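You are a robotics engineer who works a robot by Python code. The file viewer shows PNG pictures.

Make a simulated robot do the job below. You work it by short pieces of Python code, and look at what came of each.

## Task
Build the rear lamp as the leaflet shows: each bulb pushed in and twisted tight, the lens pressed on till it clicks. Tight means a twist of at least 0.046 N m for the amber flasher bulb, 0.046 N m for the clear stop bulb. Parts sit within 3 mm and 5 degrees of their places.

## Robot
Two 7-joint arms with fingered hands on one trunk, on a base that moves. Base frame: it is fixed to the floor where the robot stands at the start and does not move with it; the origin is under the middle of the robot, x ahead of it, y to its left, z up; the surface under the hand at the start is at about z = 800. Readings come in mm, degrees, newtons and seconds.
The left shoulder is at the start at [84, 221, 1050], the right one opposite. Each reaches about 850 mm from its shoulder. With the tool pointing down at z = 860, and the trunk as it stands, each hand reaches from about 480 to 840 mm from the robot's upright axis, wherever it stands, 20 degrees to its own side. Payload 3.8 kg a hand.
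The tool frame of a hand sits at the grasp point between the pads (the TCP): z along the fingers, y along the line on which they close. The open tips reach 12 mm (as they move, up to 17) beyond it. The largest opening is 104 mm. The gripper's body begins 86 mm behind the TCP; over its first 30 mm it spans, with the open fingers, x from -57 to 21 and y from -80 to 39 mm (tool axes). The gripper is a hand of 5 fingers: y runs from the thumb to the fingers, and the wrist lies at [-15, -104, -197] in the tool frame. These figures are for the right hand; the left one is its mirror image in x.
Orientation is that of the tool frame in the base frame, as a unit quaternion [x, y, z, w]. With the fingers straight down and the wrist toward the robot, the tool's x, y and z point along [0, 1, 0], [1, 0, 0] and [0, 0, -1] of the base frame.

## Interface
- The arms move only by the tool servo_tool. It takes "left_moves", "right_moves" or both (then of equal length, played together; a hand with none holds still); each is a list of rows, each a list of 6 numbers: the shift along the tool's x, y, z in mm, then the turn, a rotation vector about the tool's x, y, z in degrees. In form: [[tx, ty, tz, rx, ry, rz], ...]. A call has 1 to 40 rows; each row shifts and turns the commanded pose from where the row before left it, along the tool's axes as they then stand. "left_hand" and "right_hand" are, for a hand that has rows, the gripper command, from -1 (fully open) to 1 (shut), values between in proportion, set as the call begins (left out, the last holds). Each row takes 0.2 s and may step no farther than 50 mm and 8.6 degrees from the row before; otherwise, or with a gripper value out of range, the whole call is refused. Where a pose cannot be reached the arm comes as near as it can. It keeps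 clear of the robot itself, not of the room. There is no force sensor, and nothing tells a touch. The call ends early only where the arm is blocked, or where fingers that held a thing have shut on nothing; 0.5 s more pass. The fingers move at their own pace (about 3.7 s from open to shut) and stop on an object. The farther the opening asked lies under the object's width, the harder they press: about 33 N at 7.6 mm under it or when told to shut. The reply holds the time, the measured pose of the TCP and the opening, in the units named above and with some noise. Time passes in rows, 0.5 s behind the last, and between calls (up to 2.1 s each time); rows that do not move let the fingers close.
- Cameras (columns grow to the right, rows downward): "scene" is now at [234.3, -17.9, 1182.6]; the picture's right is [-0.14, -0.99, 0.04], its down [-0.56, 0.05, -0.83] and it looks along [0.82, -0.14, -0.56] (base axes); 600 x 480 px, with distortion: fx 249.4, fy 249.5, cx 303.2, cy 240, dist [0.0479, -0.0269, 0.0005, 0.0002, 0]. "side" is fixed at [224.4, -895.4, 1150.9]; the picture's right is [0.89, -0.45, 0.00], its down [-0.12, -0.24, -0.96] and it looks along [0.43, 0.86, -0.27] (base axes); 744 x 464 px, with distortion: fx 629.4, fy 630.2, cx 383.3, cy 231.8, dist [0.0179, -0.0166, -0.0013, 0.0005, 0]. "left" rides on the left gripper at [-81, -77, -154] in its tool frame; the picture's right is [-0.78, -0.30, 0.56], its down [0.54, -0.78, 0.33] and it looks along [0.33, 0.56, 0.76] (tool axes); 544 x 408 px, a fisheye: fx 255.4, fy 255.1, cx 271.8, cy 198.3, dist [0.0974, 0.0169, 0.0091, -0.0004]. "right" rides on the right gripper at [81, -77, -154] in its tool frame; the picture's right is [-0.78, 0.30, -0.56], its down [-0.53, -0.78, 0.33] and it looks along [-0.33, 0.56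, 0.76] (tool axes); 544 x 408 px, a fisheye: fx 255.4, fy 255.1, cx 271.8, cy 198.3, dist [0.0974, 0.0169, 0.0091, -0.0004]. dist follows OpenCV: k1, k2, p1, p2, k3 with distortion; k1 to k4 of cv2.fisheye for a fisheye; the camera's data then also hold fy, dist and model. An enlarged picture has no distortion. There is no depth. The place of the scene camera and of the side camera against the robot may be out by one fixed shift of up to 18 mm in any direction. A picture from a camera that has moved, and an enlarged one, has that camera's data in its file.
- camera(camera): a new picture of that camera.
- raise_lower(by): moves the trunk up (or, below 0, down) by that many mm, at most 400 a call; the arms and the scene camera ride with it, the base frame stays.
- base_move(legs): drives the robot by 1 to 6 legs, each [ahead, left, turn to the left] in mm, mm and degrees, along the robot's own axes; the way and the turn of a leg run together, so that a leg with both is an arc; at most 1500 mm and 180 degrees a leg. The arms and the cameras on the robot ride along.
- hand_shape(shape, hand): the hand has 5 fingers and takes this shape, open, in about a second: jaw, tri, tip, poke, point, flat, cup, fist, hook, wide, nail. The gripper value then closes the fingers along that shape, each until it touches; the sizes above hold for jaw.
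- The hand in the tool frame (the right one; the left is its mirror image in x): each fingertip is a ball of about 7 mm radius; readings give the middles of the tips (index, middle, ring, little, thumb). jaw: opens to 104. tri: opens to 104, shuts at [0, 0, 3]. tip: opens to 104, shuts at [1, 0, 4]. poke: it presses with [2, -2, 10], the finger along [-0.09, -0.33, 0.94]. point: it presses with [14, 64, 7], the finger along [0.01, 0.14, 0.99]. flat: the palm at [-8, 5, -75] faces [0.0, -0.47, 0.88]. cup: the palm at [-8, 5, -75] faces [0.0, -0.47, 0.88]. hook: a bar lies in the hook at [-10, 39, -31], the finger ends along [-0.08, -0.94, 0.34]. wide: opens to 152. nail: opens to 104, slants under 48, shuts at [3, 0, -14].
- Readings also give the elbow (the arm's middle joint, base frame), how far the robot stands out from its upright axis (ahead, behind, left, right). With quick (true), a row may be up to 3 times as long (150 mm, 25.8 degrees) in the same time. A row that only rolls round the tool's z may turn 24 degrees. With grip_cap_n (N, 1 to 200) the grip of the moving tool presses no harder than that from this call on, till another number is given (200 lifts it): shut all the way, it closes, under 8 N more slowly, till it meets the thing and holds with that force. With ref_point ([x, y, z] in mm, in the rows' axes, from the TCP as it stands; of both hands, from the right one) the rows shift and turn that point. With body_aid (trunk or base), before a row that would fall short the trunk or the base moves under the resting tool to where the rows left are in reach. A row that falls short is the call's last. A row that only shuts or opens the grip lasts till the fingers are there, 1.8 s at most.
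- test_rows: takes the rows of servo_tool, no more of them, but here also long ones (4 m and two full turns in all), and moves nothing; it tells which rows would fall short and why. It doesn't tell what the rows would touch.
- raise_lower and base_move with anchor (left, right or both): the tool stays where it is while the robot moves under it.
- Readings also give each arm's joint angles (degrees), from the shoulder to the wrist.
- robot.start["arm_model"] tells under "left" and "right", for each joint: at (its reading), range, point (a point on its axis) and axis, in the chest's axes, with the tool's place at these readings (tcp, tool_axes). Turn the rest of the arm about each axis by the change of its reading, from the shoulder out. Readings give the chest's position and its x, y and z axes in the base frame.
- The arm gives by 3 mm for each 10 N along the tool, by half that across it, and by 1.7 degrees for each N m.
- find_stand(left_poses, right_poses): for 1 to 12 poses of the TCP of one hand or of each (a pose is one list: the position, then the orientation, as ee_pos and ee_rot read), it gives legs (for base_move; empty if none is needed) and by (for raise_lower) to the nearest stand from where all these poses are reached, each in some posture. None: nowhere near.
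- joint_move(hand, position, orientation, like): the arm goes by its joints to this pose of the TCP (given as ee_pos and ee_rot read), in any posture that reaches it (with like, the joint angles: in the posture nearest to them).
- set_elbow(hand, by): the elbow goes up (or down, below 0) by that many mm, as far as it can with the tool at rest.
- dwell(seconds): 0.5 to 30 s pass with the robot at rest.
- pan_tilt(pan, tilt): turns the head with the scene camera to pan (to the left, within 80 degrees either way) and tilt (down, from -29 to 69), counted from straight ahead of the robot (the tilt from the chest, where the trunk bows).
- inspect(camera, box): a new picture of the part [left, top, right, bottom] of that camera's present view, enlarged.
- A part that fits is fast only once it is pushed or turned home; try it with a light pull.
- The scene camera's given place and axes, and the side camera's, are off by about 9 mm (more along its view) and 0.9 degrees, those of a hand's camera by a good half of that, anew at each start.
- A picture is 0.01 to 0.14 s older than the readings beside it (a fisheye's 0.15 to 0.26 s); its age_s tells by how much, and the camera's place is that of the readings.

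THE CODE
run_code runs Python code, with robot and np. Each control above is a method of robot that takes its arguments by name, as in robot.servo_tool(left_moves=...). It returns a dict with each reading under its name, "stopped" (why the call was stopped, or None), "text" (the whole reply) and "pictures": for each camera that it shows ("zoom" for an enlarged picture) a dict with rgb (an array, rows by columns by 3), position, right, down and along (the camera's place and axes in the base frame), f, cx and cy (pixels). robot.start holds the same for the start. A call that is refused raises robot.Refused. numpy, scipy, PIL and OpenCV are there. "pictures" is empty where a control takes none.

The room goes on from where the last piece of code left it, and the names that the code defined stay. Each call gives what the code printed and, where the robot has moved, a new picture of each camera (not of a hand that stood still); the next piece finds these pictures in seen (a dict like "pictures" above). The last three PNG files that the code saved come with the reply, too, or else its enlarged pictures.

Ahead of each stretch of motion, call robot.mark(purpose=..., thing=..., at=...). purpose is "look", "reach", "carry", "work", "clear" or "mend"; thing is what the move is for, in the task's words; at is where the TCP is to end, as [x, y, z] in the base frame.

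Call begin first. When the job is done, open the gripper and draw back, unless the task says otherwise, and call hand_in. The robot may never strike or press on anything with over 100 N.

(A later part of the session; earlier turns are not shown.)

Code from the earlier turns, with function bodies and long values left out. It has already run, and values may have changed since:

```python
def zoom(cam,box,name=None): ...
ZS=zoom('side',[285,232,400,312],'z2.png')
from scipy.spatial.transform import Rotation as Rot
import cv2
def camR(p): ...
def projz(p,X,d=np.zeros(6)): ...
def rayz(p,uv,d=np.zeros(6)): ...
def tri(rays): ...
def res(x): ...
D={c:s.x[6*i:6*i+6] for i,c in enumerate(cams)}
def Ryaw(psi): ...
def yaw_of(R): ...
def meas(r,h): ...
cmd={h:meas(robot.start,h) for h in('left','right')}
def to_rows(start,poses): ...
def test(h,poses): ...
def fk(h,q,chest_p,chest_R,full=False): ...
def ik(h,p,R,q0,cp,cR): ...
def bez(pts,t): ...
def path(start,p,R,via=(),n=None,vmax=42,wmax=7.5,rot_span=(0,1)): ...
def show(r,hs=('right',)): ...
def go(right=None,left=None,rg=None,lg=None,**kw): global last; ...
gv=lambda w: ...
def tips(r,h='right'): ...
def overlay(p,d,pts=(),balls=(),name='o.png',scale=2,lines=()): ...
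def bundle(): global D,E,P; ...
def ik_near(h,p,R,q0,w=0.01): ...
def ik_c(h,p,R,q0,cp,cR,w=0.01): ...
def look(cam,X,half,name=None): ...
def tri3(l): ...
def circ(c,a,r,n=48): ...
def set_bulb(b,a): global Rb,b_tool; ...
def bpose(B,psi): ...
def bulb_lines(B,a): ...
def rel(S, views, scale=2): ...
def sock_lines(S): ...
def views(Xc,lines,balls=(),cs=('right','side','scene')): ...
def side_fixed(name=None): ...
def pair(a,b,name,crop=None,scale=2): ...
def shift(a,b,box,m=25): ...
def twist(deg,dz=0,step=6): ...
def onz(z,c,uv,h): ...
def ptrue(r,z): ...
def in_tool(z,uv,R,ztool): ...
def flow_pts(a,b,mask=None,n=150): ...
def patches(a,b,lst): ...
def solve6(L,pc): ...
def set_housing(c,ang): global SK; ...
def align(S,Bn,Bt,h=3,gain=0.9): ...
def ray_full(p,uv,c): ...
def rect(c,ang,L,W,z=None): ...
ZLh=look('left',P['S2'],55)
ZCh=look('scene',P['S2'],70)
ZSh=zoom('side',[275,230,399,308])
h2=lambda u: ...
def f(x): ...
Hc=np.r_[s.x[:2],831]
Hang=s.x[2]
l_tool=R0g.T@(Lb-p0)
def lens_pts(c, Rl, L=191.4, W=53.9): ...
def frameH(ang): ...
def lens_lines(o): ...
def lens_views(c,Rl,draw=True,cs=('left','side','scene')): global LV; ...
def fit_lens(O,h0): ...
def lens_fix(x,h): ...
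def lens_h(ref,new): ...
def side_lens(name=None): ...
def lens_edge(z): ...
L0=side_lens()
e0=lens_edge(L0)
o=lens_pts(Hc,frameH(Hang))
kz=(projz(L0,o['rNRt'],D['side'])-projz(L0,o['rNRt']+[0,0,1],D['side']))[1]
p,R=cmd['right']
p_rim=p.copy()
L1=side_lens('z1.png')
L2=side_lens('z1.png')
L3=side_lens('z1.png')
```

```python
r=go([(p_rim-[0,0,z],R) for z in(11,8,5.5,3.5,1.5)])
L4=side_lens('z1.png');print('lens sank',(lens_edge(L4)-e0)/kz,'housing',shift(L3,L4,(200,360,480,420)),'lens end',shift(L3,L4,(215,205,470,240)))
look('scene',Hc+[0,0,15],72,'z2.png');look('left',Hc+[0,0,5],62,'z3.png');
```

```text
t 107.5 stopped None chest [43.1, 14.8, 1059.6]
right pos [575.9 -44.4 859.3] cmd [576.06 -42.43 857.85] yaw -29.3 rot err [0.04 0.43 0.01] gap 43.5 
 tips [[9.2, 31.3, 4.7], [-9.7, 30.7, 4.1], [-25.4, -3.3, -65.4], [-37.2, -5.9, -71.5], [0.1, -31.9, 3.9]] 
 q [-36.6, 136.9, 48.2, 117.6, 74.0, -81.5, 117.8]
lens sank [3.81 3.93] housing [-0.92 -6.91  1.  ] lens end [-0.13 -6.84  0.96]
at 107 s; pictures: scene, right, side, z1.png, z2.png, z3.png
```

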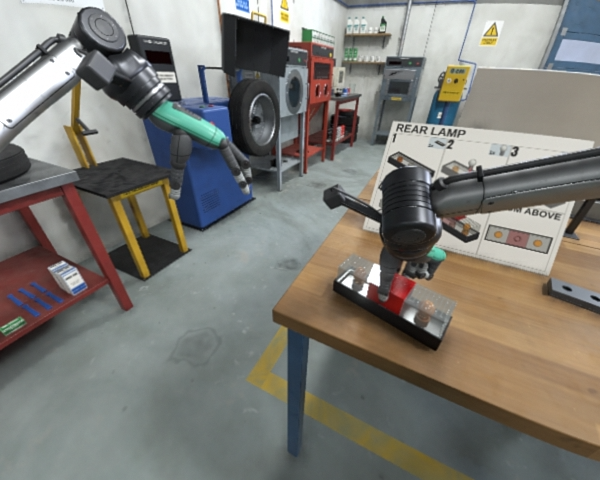

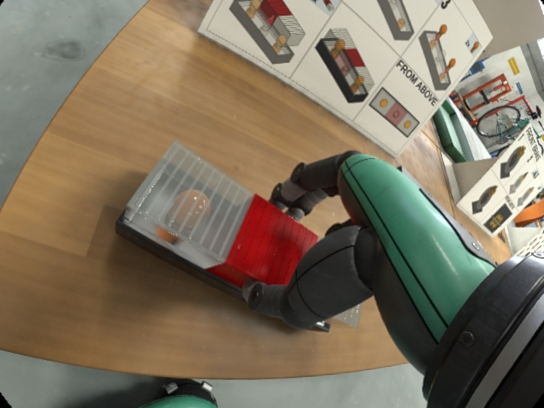

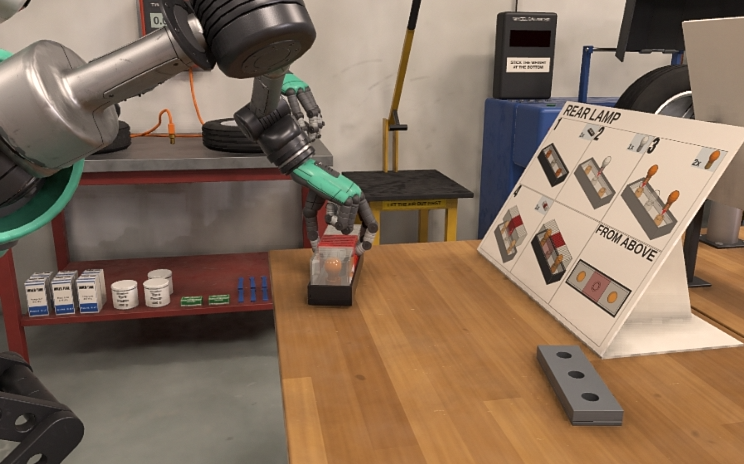

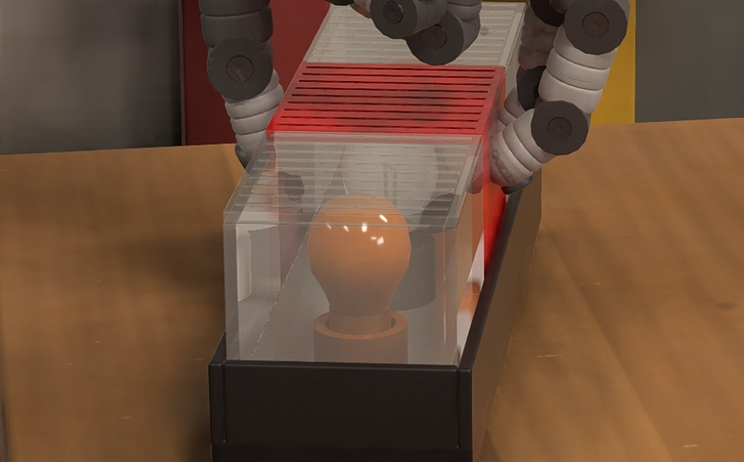

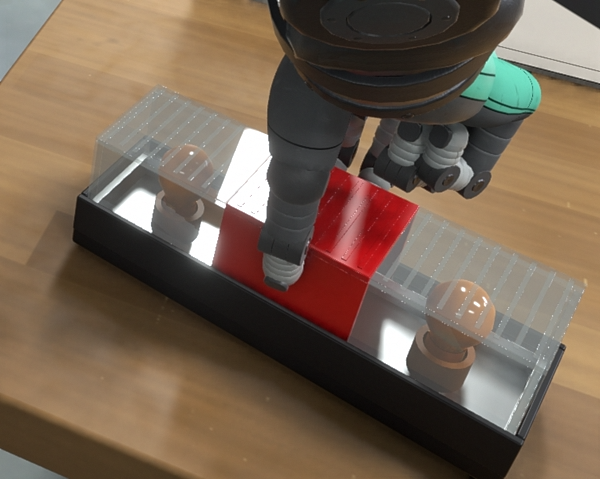

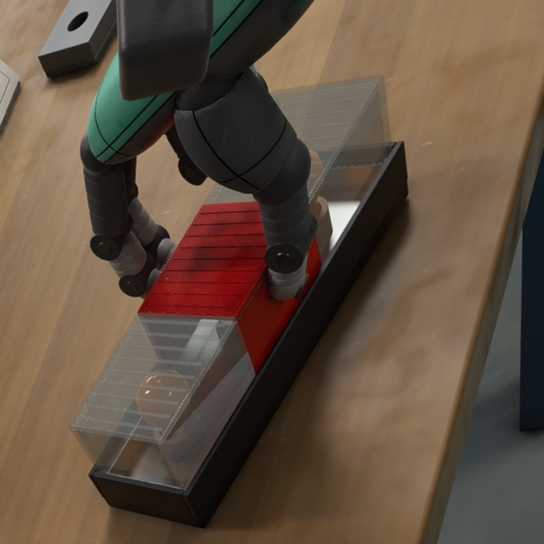

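```python
p,R=cmd['right'];B=p+R@l_tool;pp=[]
dxy=np.array([574.4-574.9,-39.7+43.2,0])
for s_,dz in((0.05,1.2),(0.25,1.5),(0.55,1.5),(0.82,1.2),(0.97,0.3),(1,-1),(1,-2.2),(1,-3.0)):
    Q=Rot.from_euler('z',14.7*s_,degrees=True).as_matrix();pp.append((B+Q@(p-B)+dxy*s_+[0,0,dz],Q@R))
robot.mark(purpose='carry',thing='rear lamp',at=[float(v) for v in pp[-1][0]])
r=go(pp)
L5=side_lens('z1.png');Zs=zoom('side',[285,232,400,312],'z2.png');print('against the start picture',shift(ZS,Zs,(262,330,535,436)))
```

```text
t 109.2 stopped None chest [43.2, 14.8, 1059.7]
right pos [575.3 -38.7 857.3] cmd [575.55 -38.22 854.85] yaw -14.7 rot err [-0.18  0.29  0.08] gap 43.5 
 tips [[9.2, 31.3, 4.7], [-9.7, 30.7, 4.1], [-25.4, -3.3, -65.4], [-37.2, -5.9, -71.5], [0.1, -31.9, 3.9]] 
 q [-35.0, 132.4, 46.4, 121.3, 68.2, -73.8, 106.3]
against the start picture [-2.56 -0.12  0.99]
at 109 s; pictures: scene, right, side, z1.png, z2.png
```

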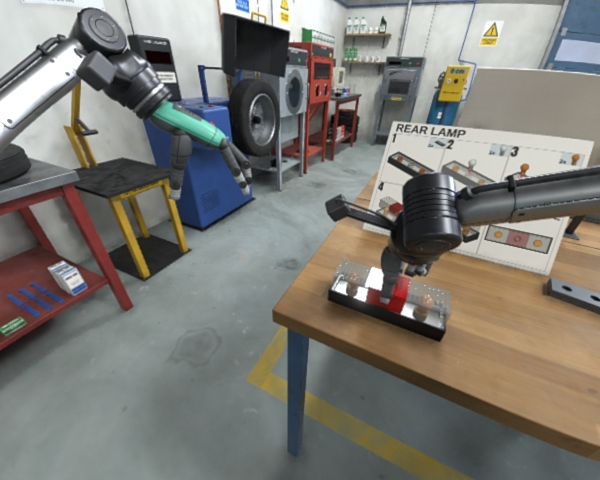

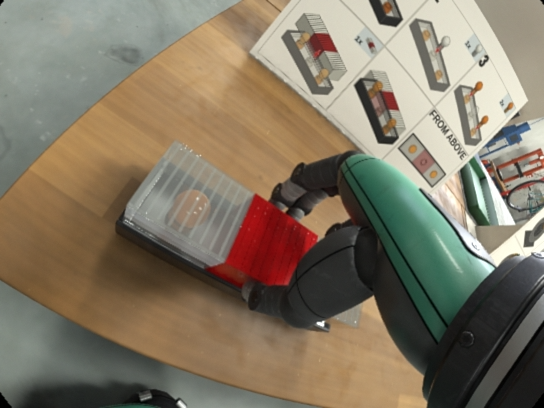

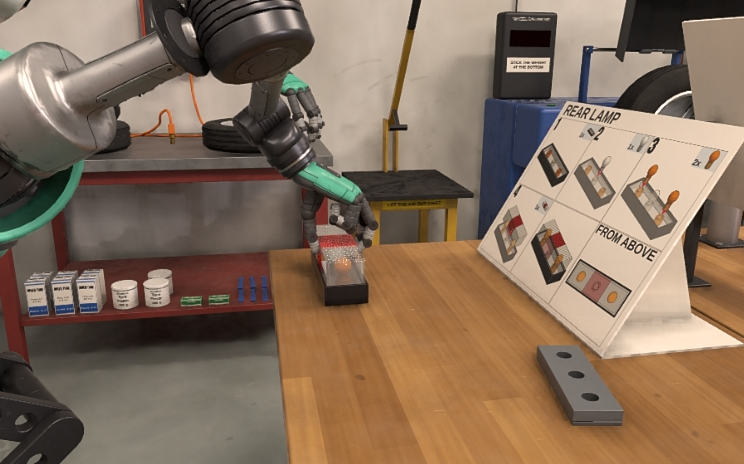

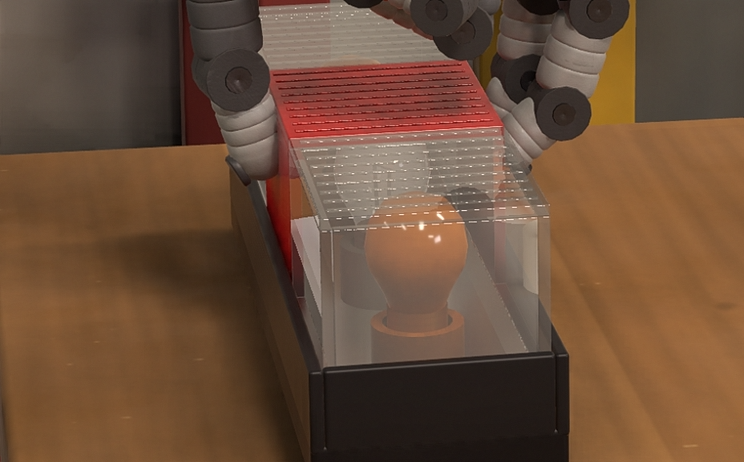

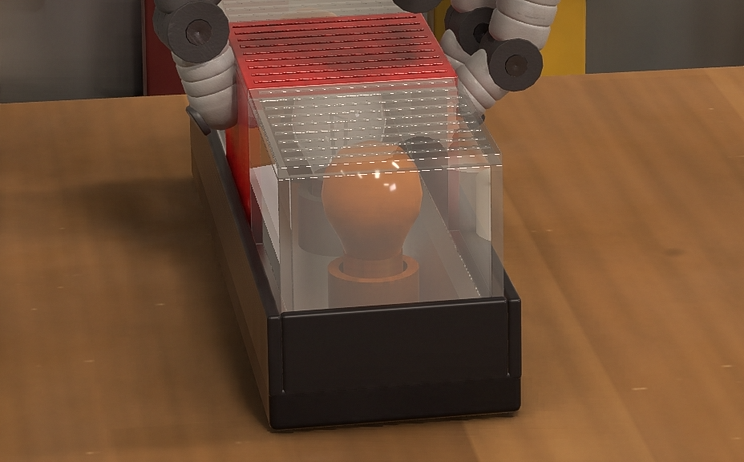

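```python
p,R=cmd['right'];end=p+[-25,-110,135]
robot.mark(purpose='clear',thing='rear lamp',at=[float(v) for v in end])
r=go([cmd['right']],rg=gv(72))
pp=path(cmd['right'],end,Ryaw(0),via=[p+[0,0,70],p+[0,0,120]],n=9,rot_span=(0.3,1))
t=test('right',pp);print(t.split('\n')[0])
if t.startswith('every') and r['right_finger_gap']>62: r=go(pp,rg=-1)
Hc=np.array([574.4,-39.7,831]);Hang=75.6
lens_views(Hc+[0,0,-5.3],frameH(Hang),draw=True)
```

```text
t 110.7 stopped None chest [42.9, 14.8, 1059.7]
right pos [574.6 -39.  856.4] cmd [575.55 -38.22 854.85] yaw -14.7 rot err [-0.18  0.29  0.08] gap 72.9 
 tips [[8.6, 43.5, 4.4], [-8.8, 43.7, 4.1], [-24.5, -8.0, -58.4], [-36.8, -6.8, -63.2], [0.2, -43.8, 2.8]] 
 q [-35.0, 132.4, 46.4, 121.3, 68.3, -73.8, 106.2]
every row is in reach
t 112.9 stopped None chest [42.9, 14.8, 1059.5]
right pos [ 547.9 -149.2  990.2] cmd [ 550.55 -148.22  989.85] yaw 0.0 rot err [-0.16  0.    0.  ] gap 98.0 
 tips [[9.4, 58.5, 2.5], [-8.6, 59.5, 4.1], [-24.9, -7.3, -56.3], [-35.5, -7.7, -62.7], [-0.3, -59.8, 1.8]] 
 q [-10.5, 99.5, 49.4, 128.1, 78.6, -85.4, 62.0]
left {'LNLt': (465, 943), 'LNLb': (517, 1067), 'LFLt': (215, 965), 'LFLb': (281, 1077), 'LFRt': (462, 255), 'LFRb': (506, 409), 'LNRt': (712, 172), 'LNRb': (741, 344), 'rNLt': (554, 666), 'rNLb': (597, 808), 'rFLt': (303, 711), 'rFLb': (362, 838), 'rFRt': (382, 483), 'rFRb': (433, 624), 'rNRt': (633, 419), 'rNRb': (669, 577), 'NL': (523, 1067), 'FL': (254, 1078), 'FR': (490, 382), 'NR': (759, 305)}
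side {'LNLt': (488, 206), 'LNLb': (495, 462), 'LFLt': (838, 188), 'LFLb': (842, 441), 'LFRt': (1064, 572), 'LFRb': (1065, 872), 'LNRt': (643, 598), 'LNRb': (649, 901), 'rNLt': (534, 323), 'rNLb': (541, 593), 'rFLt': (906, 303), 'rFLb': (909, 570), 'rFRt': (978, 425), 'rFRb': (980, 707), 'rNRt': (583, 448), 'rNRb': (590, 733), 'NL': (468, 423), 'FL': (861, 400), 'FR': (1098, 841), 'NR': (624, 875)}
scene {'LNLt': (167, 352), 'LNLb': (150, 485), 'LFLt': (244, 217), 'LFLb': (224, 346), 'LFRt': (1126, 483), 'LFRb': (1059, 617), 'LNRt': (1130, 668), 'LNRb': (1056, 805), 'rNLt': (462, 448), 'rNLb': (429, 584), 'rFLt': (516, 299), 'rFLb': (483, 430), 'rFRt': (798, 384), 'rFRb': (750, 517), 'rNRt': (769, 549), 'rNRb': (718, 686), 'NL': (131, 473), 'FL': (217, 317), 'FR': (1087, 595), 'NR': (1087, 809)}
at 117 s; pictures: scene, right, side, z1.png, z2.png, z3.png
```

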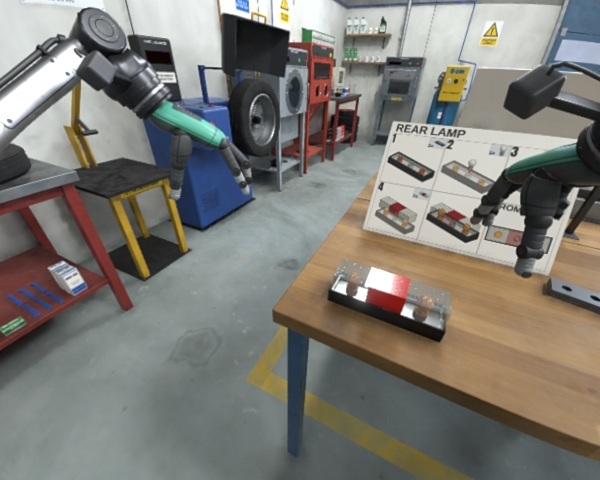

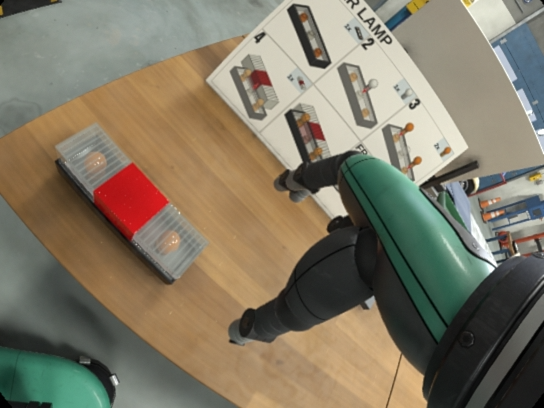

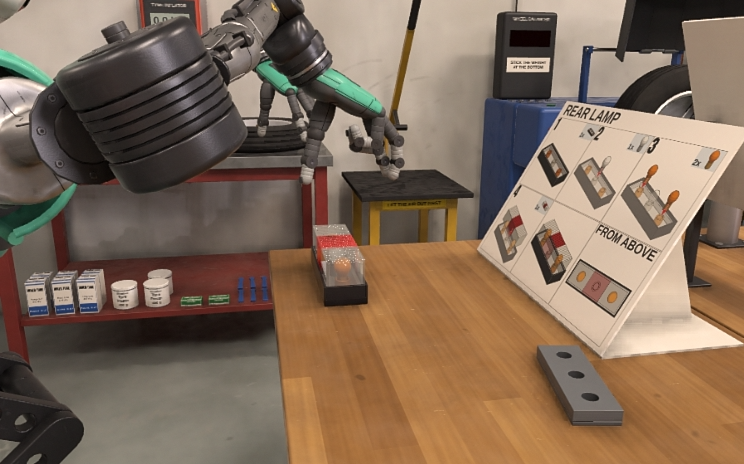

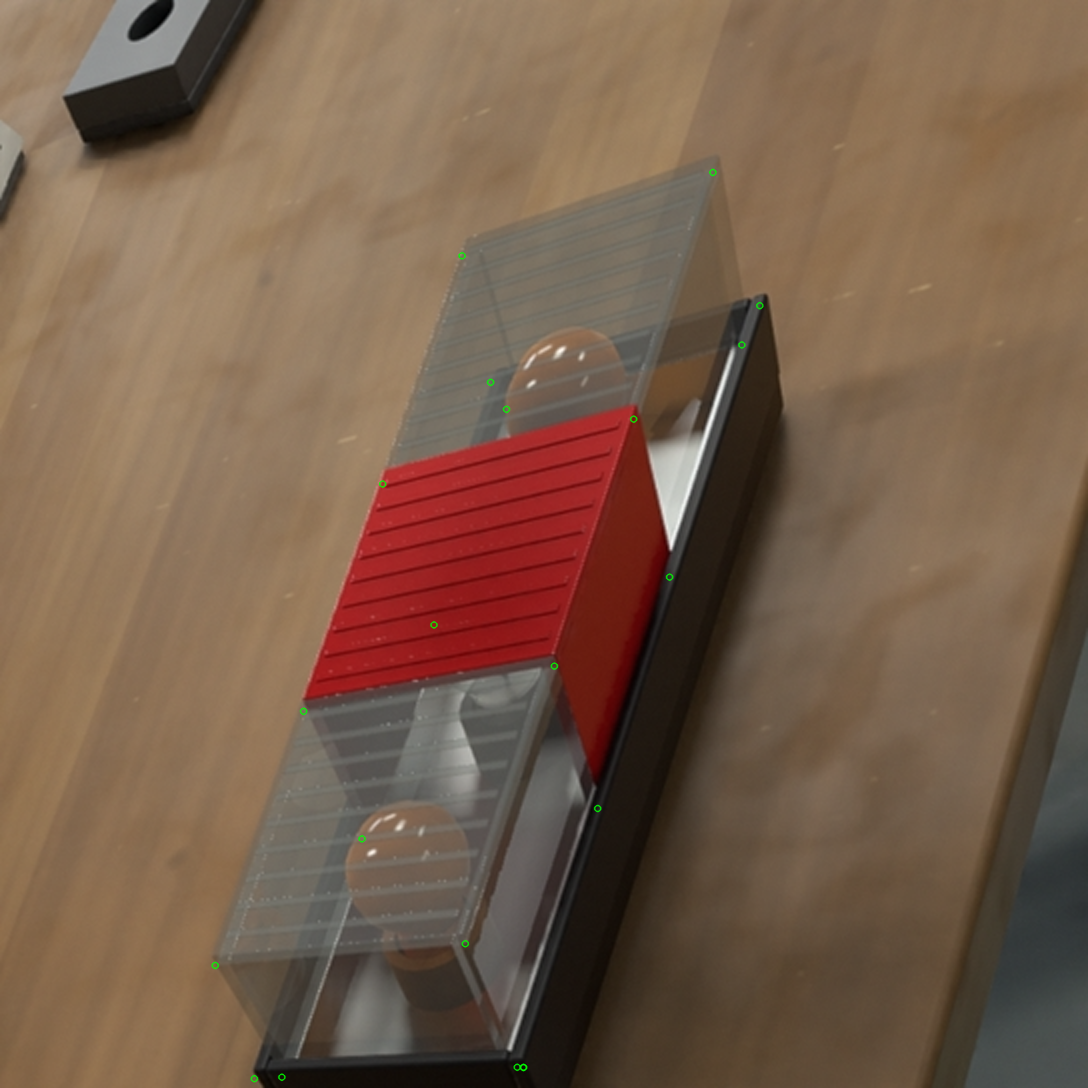

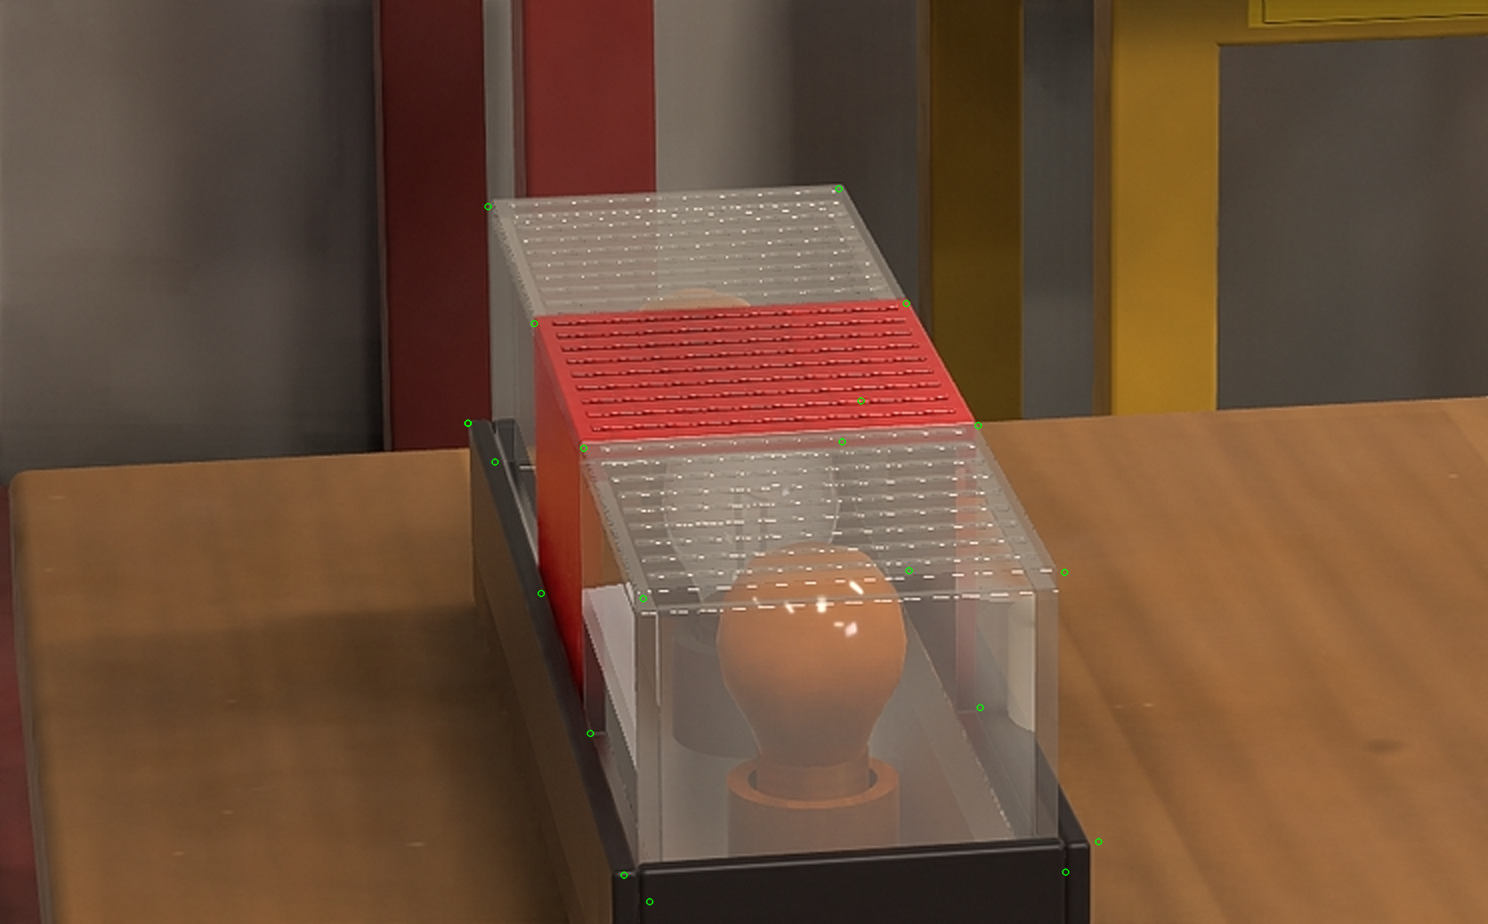

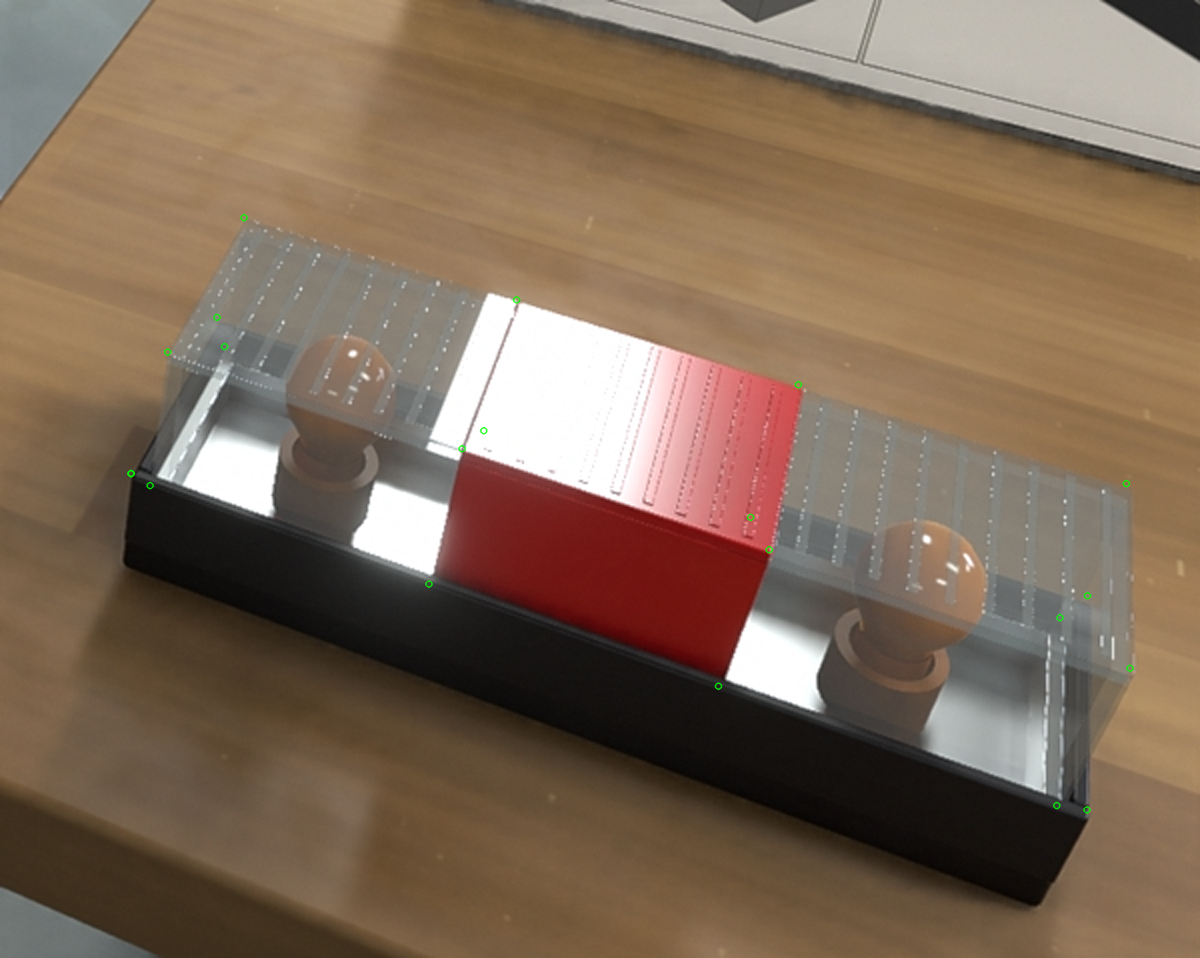

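Request:
hand_in()

```text
Handed in.
```

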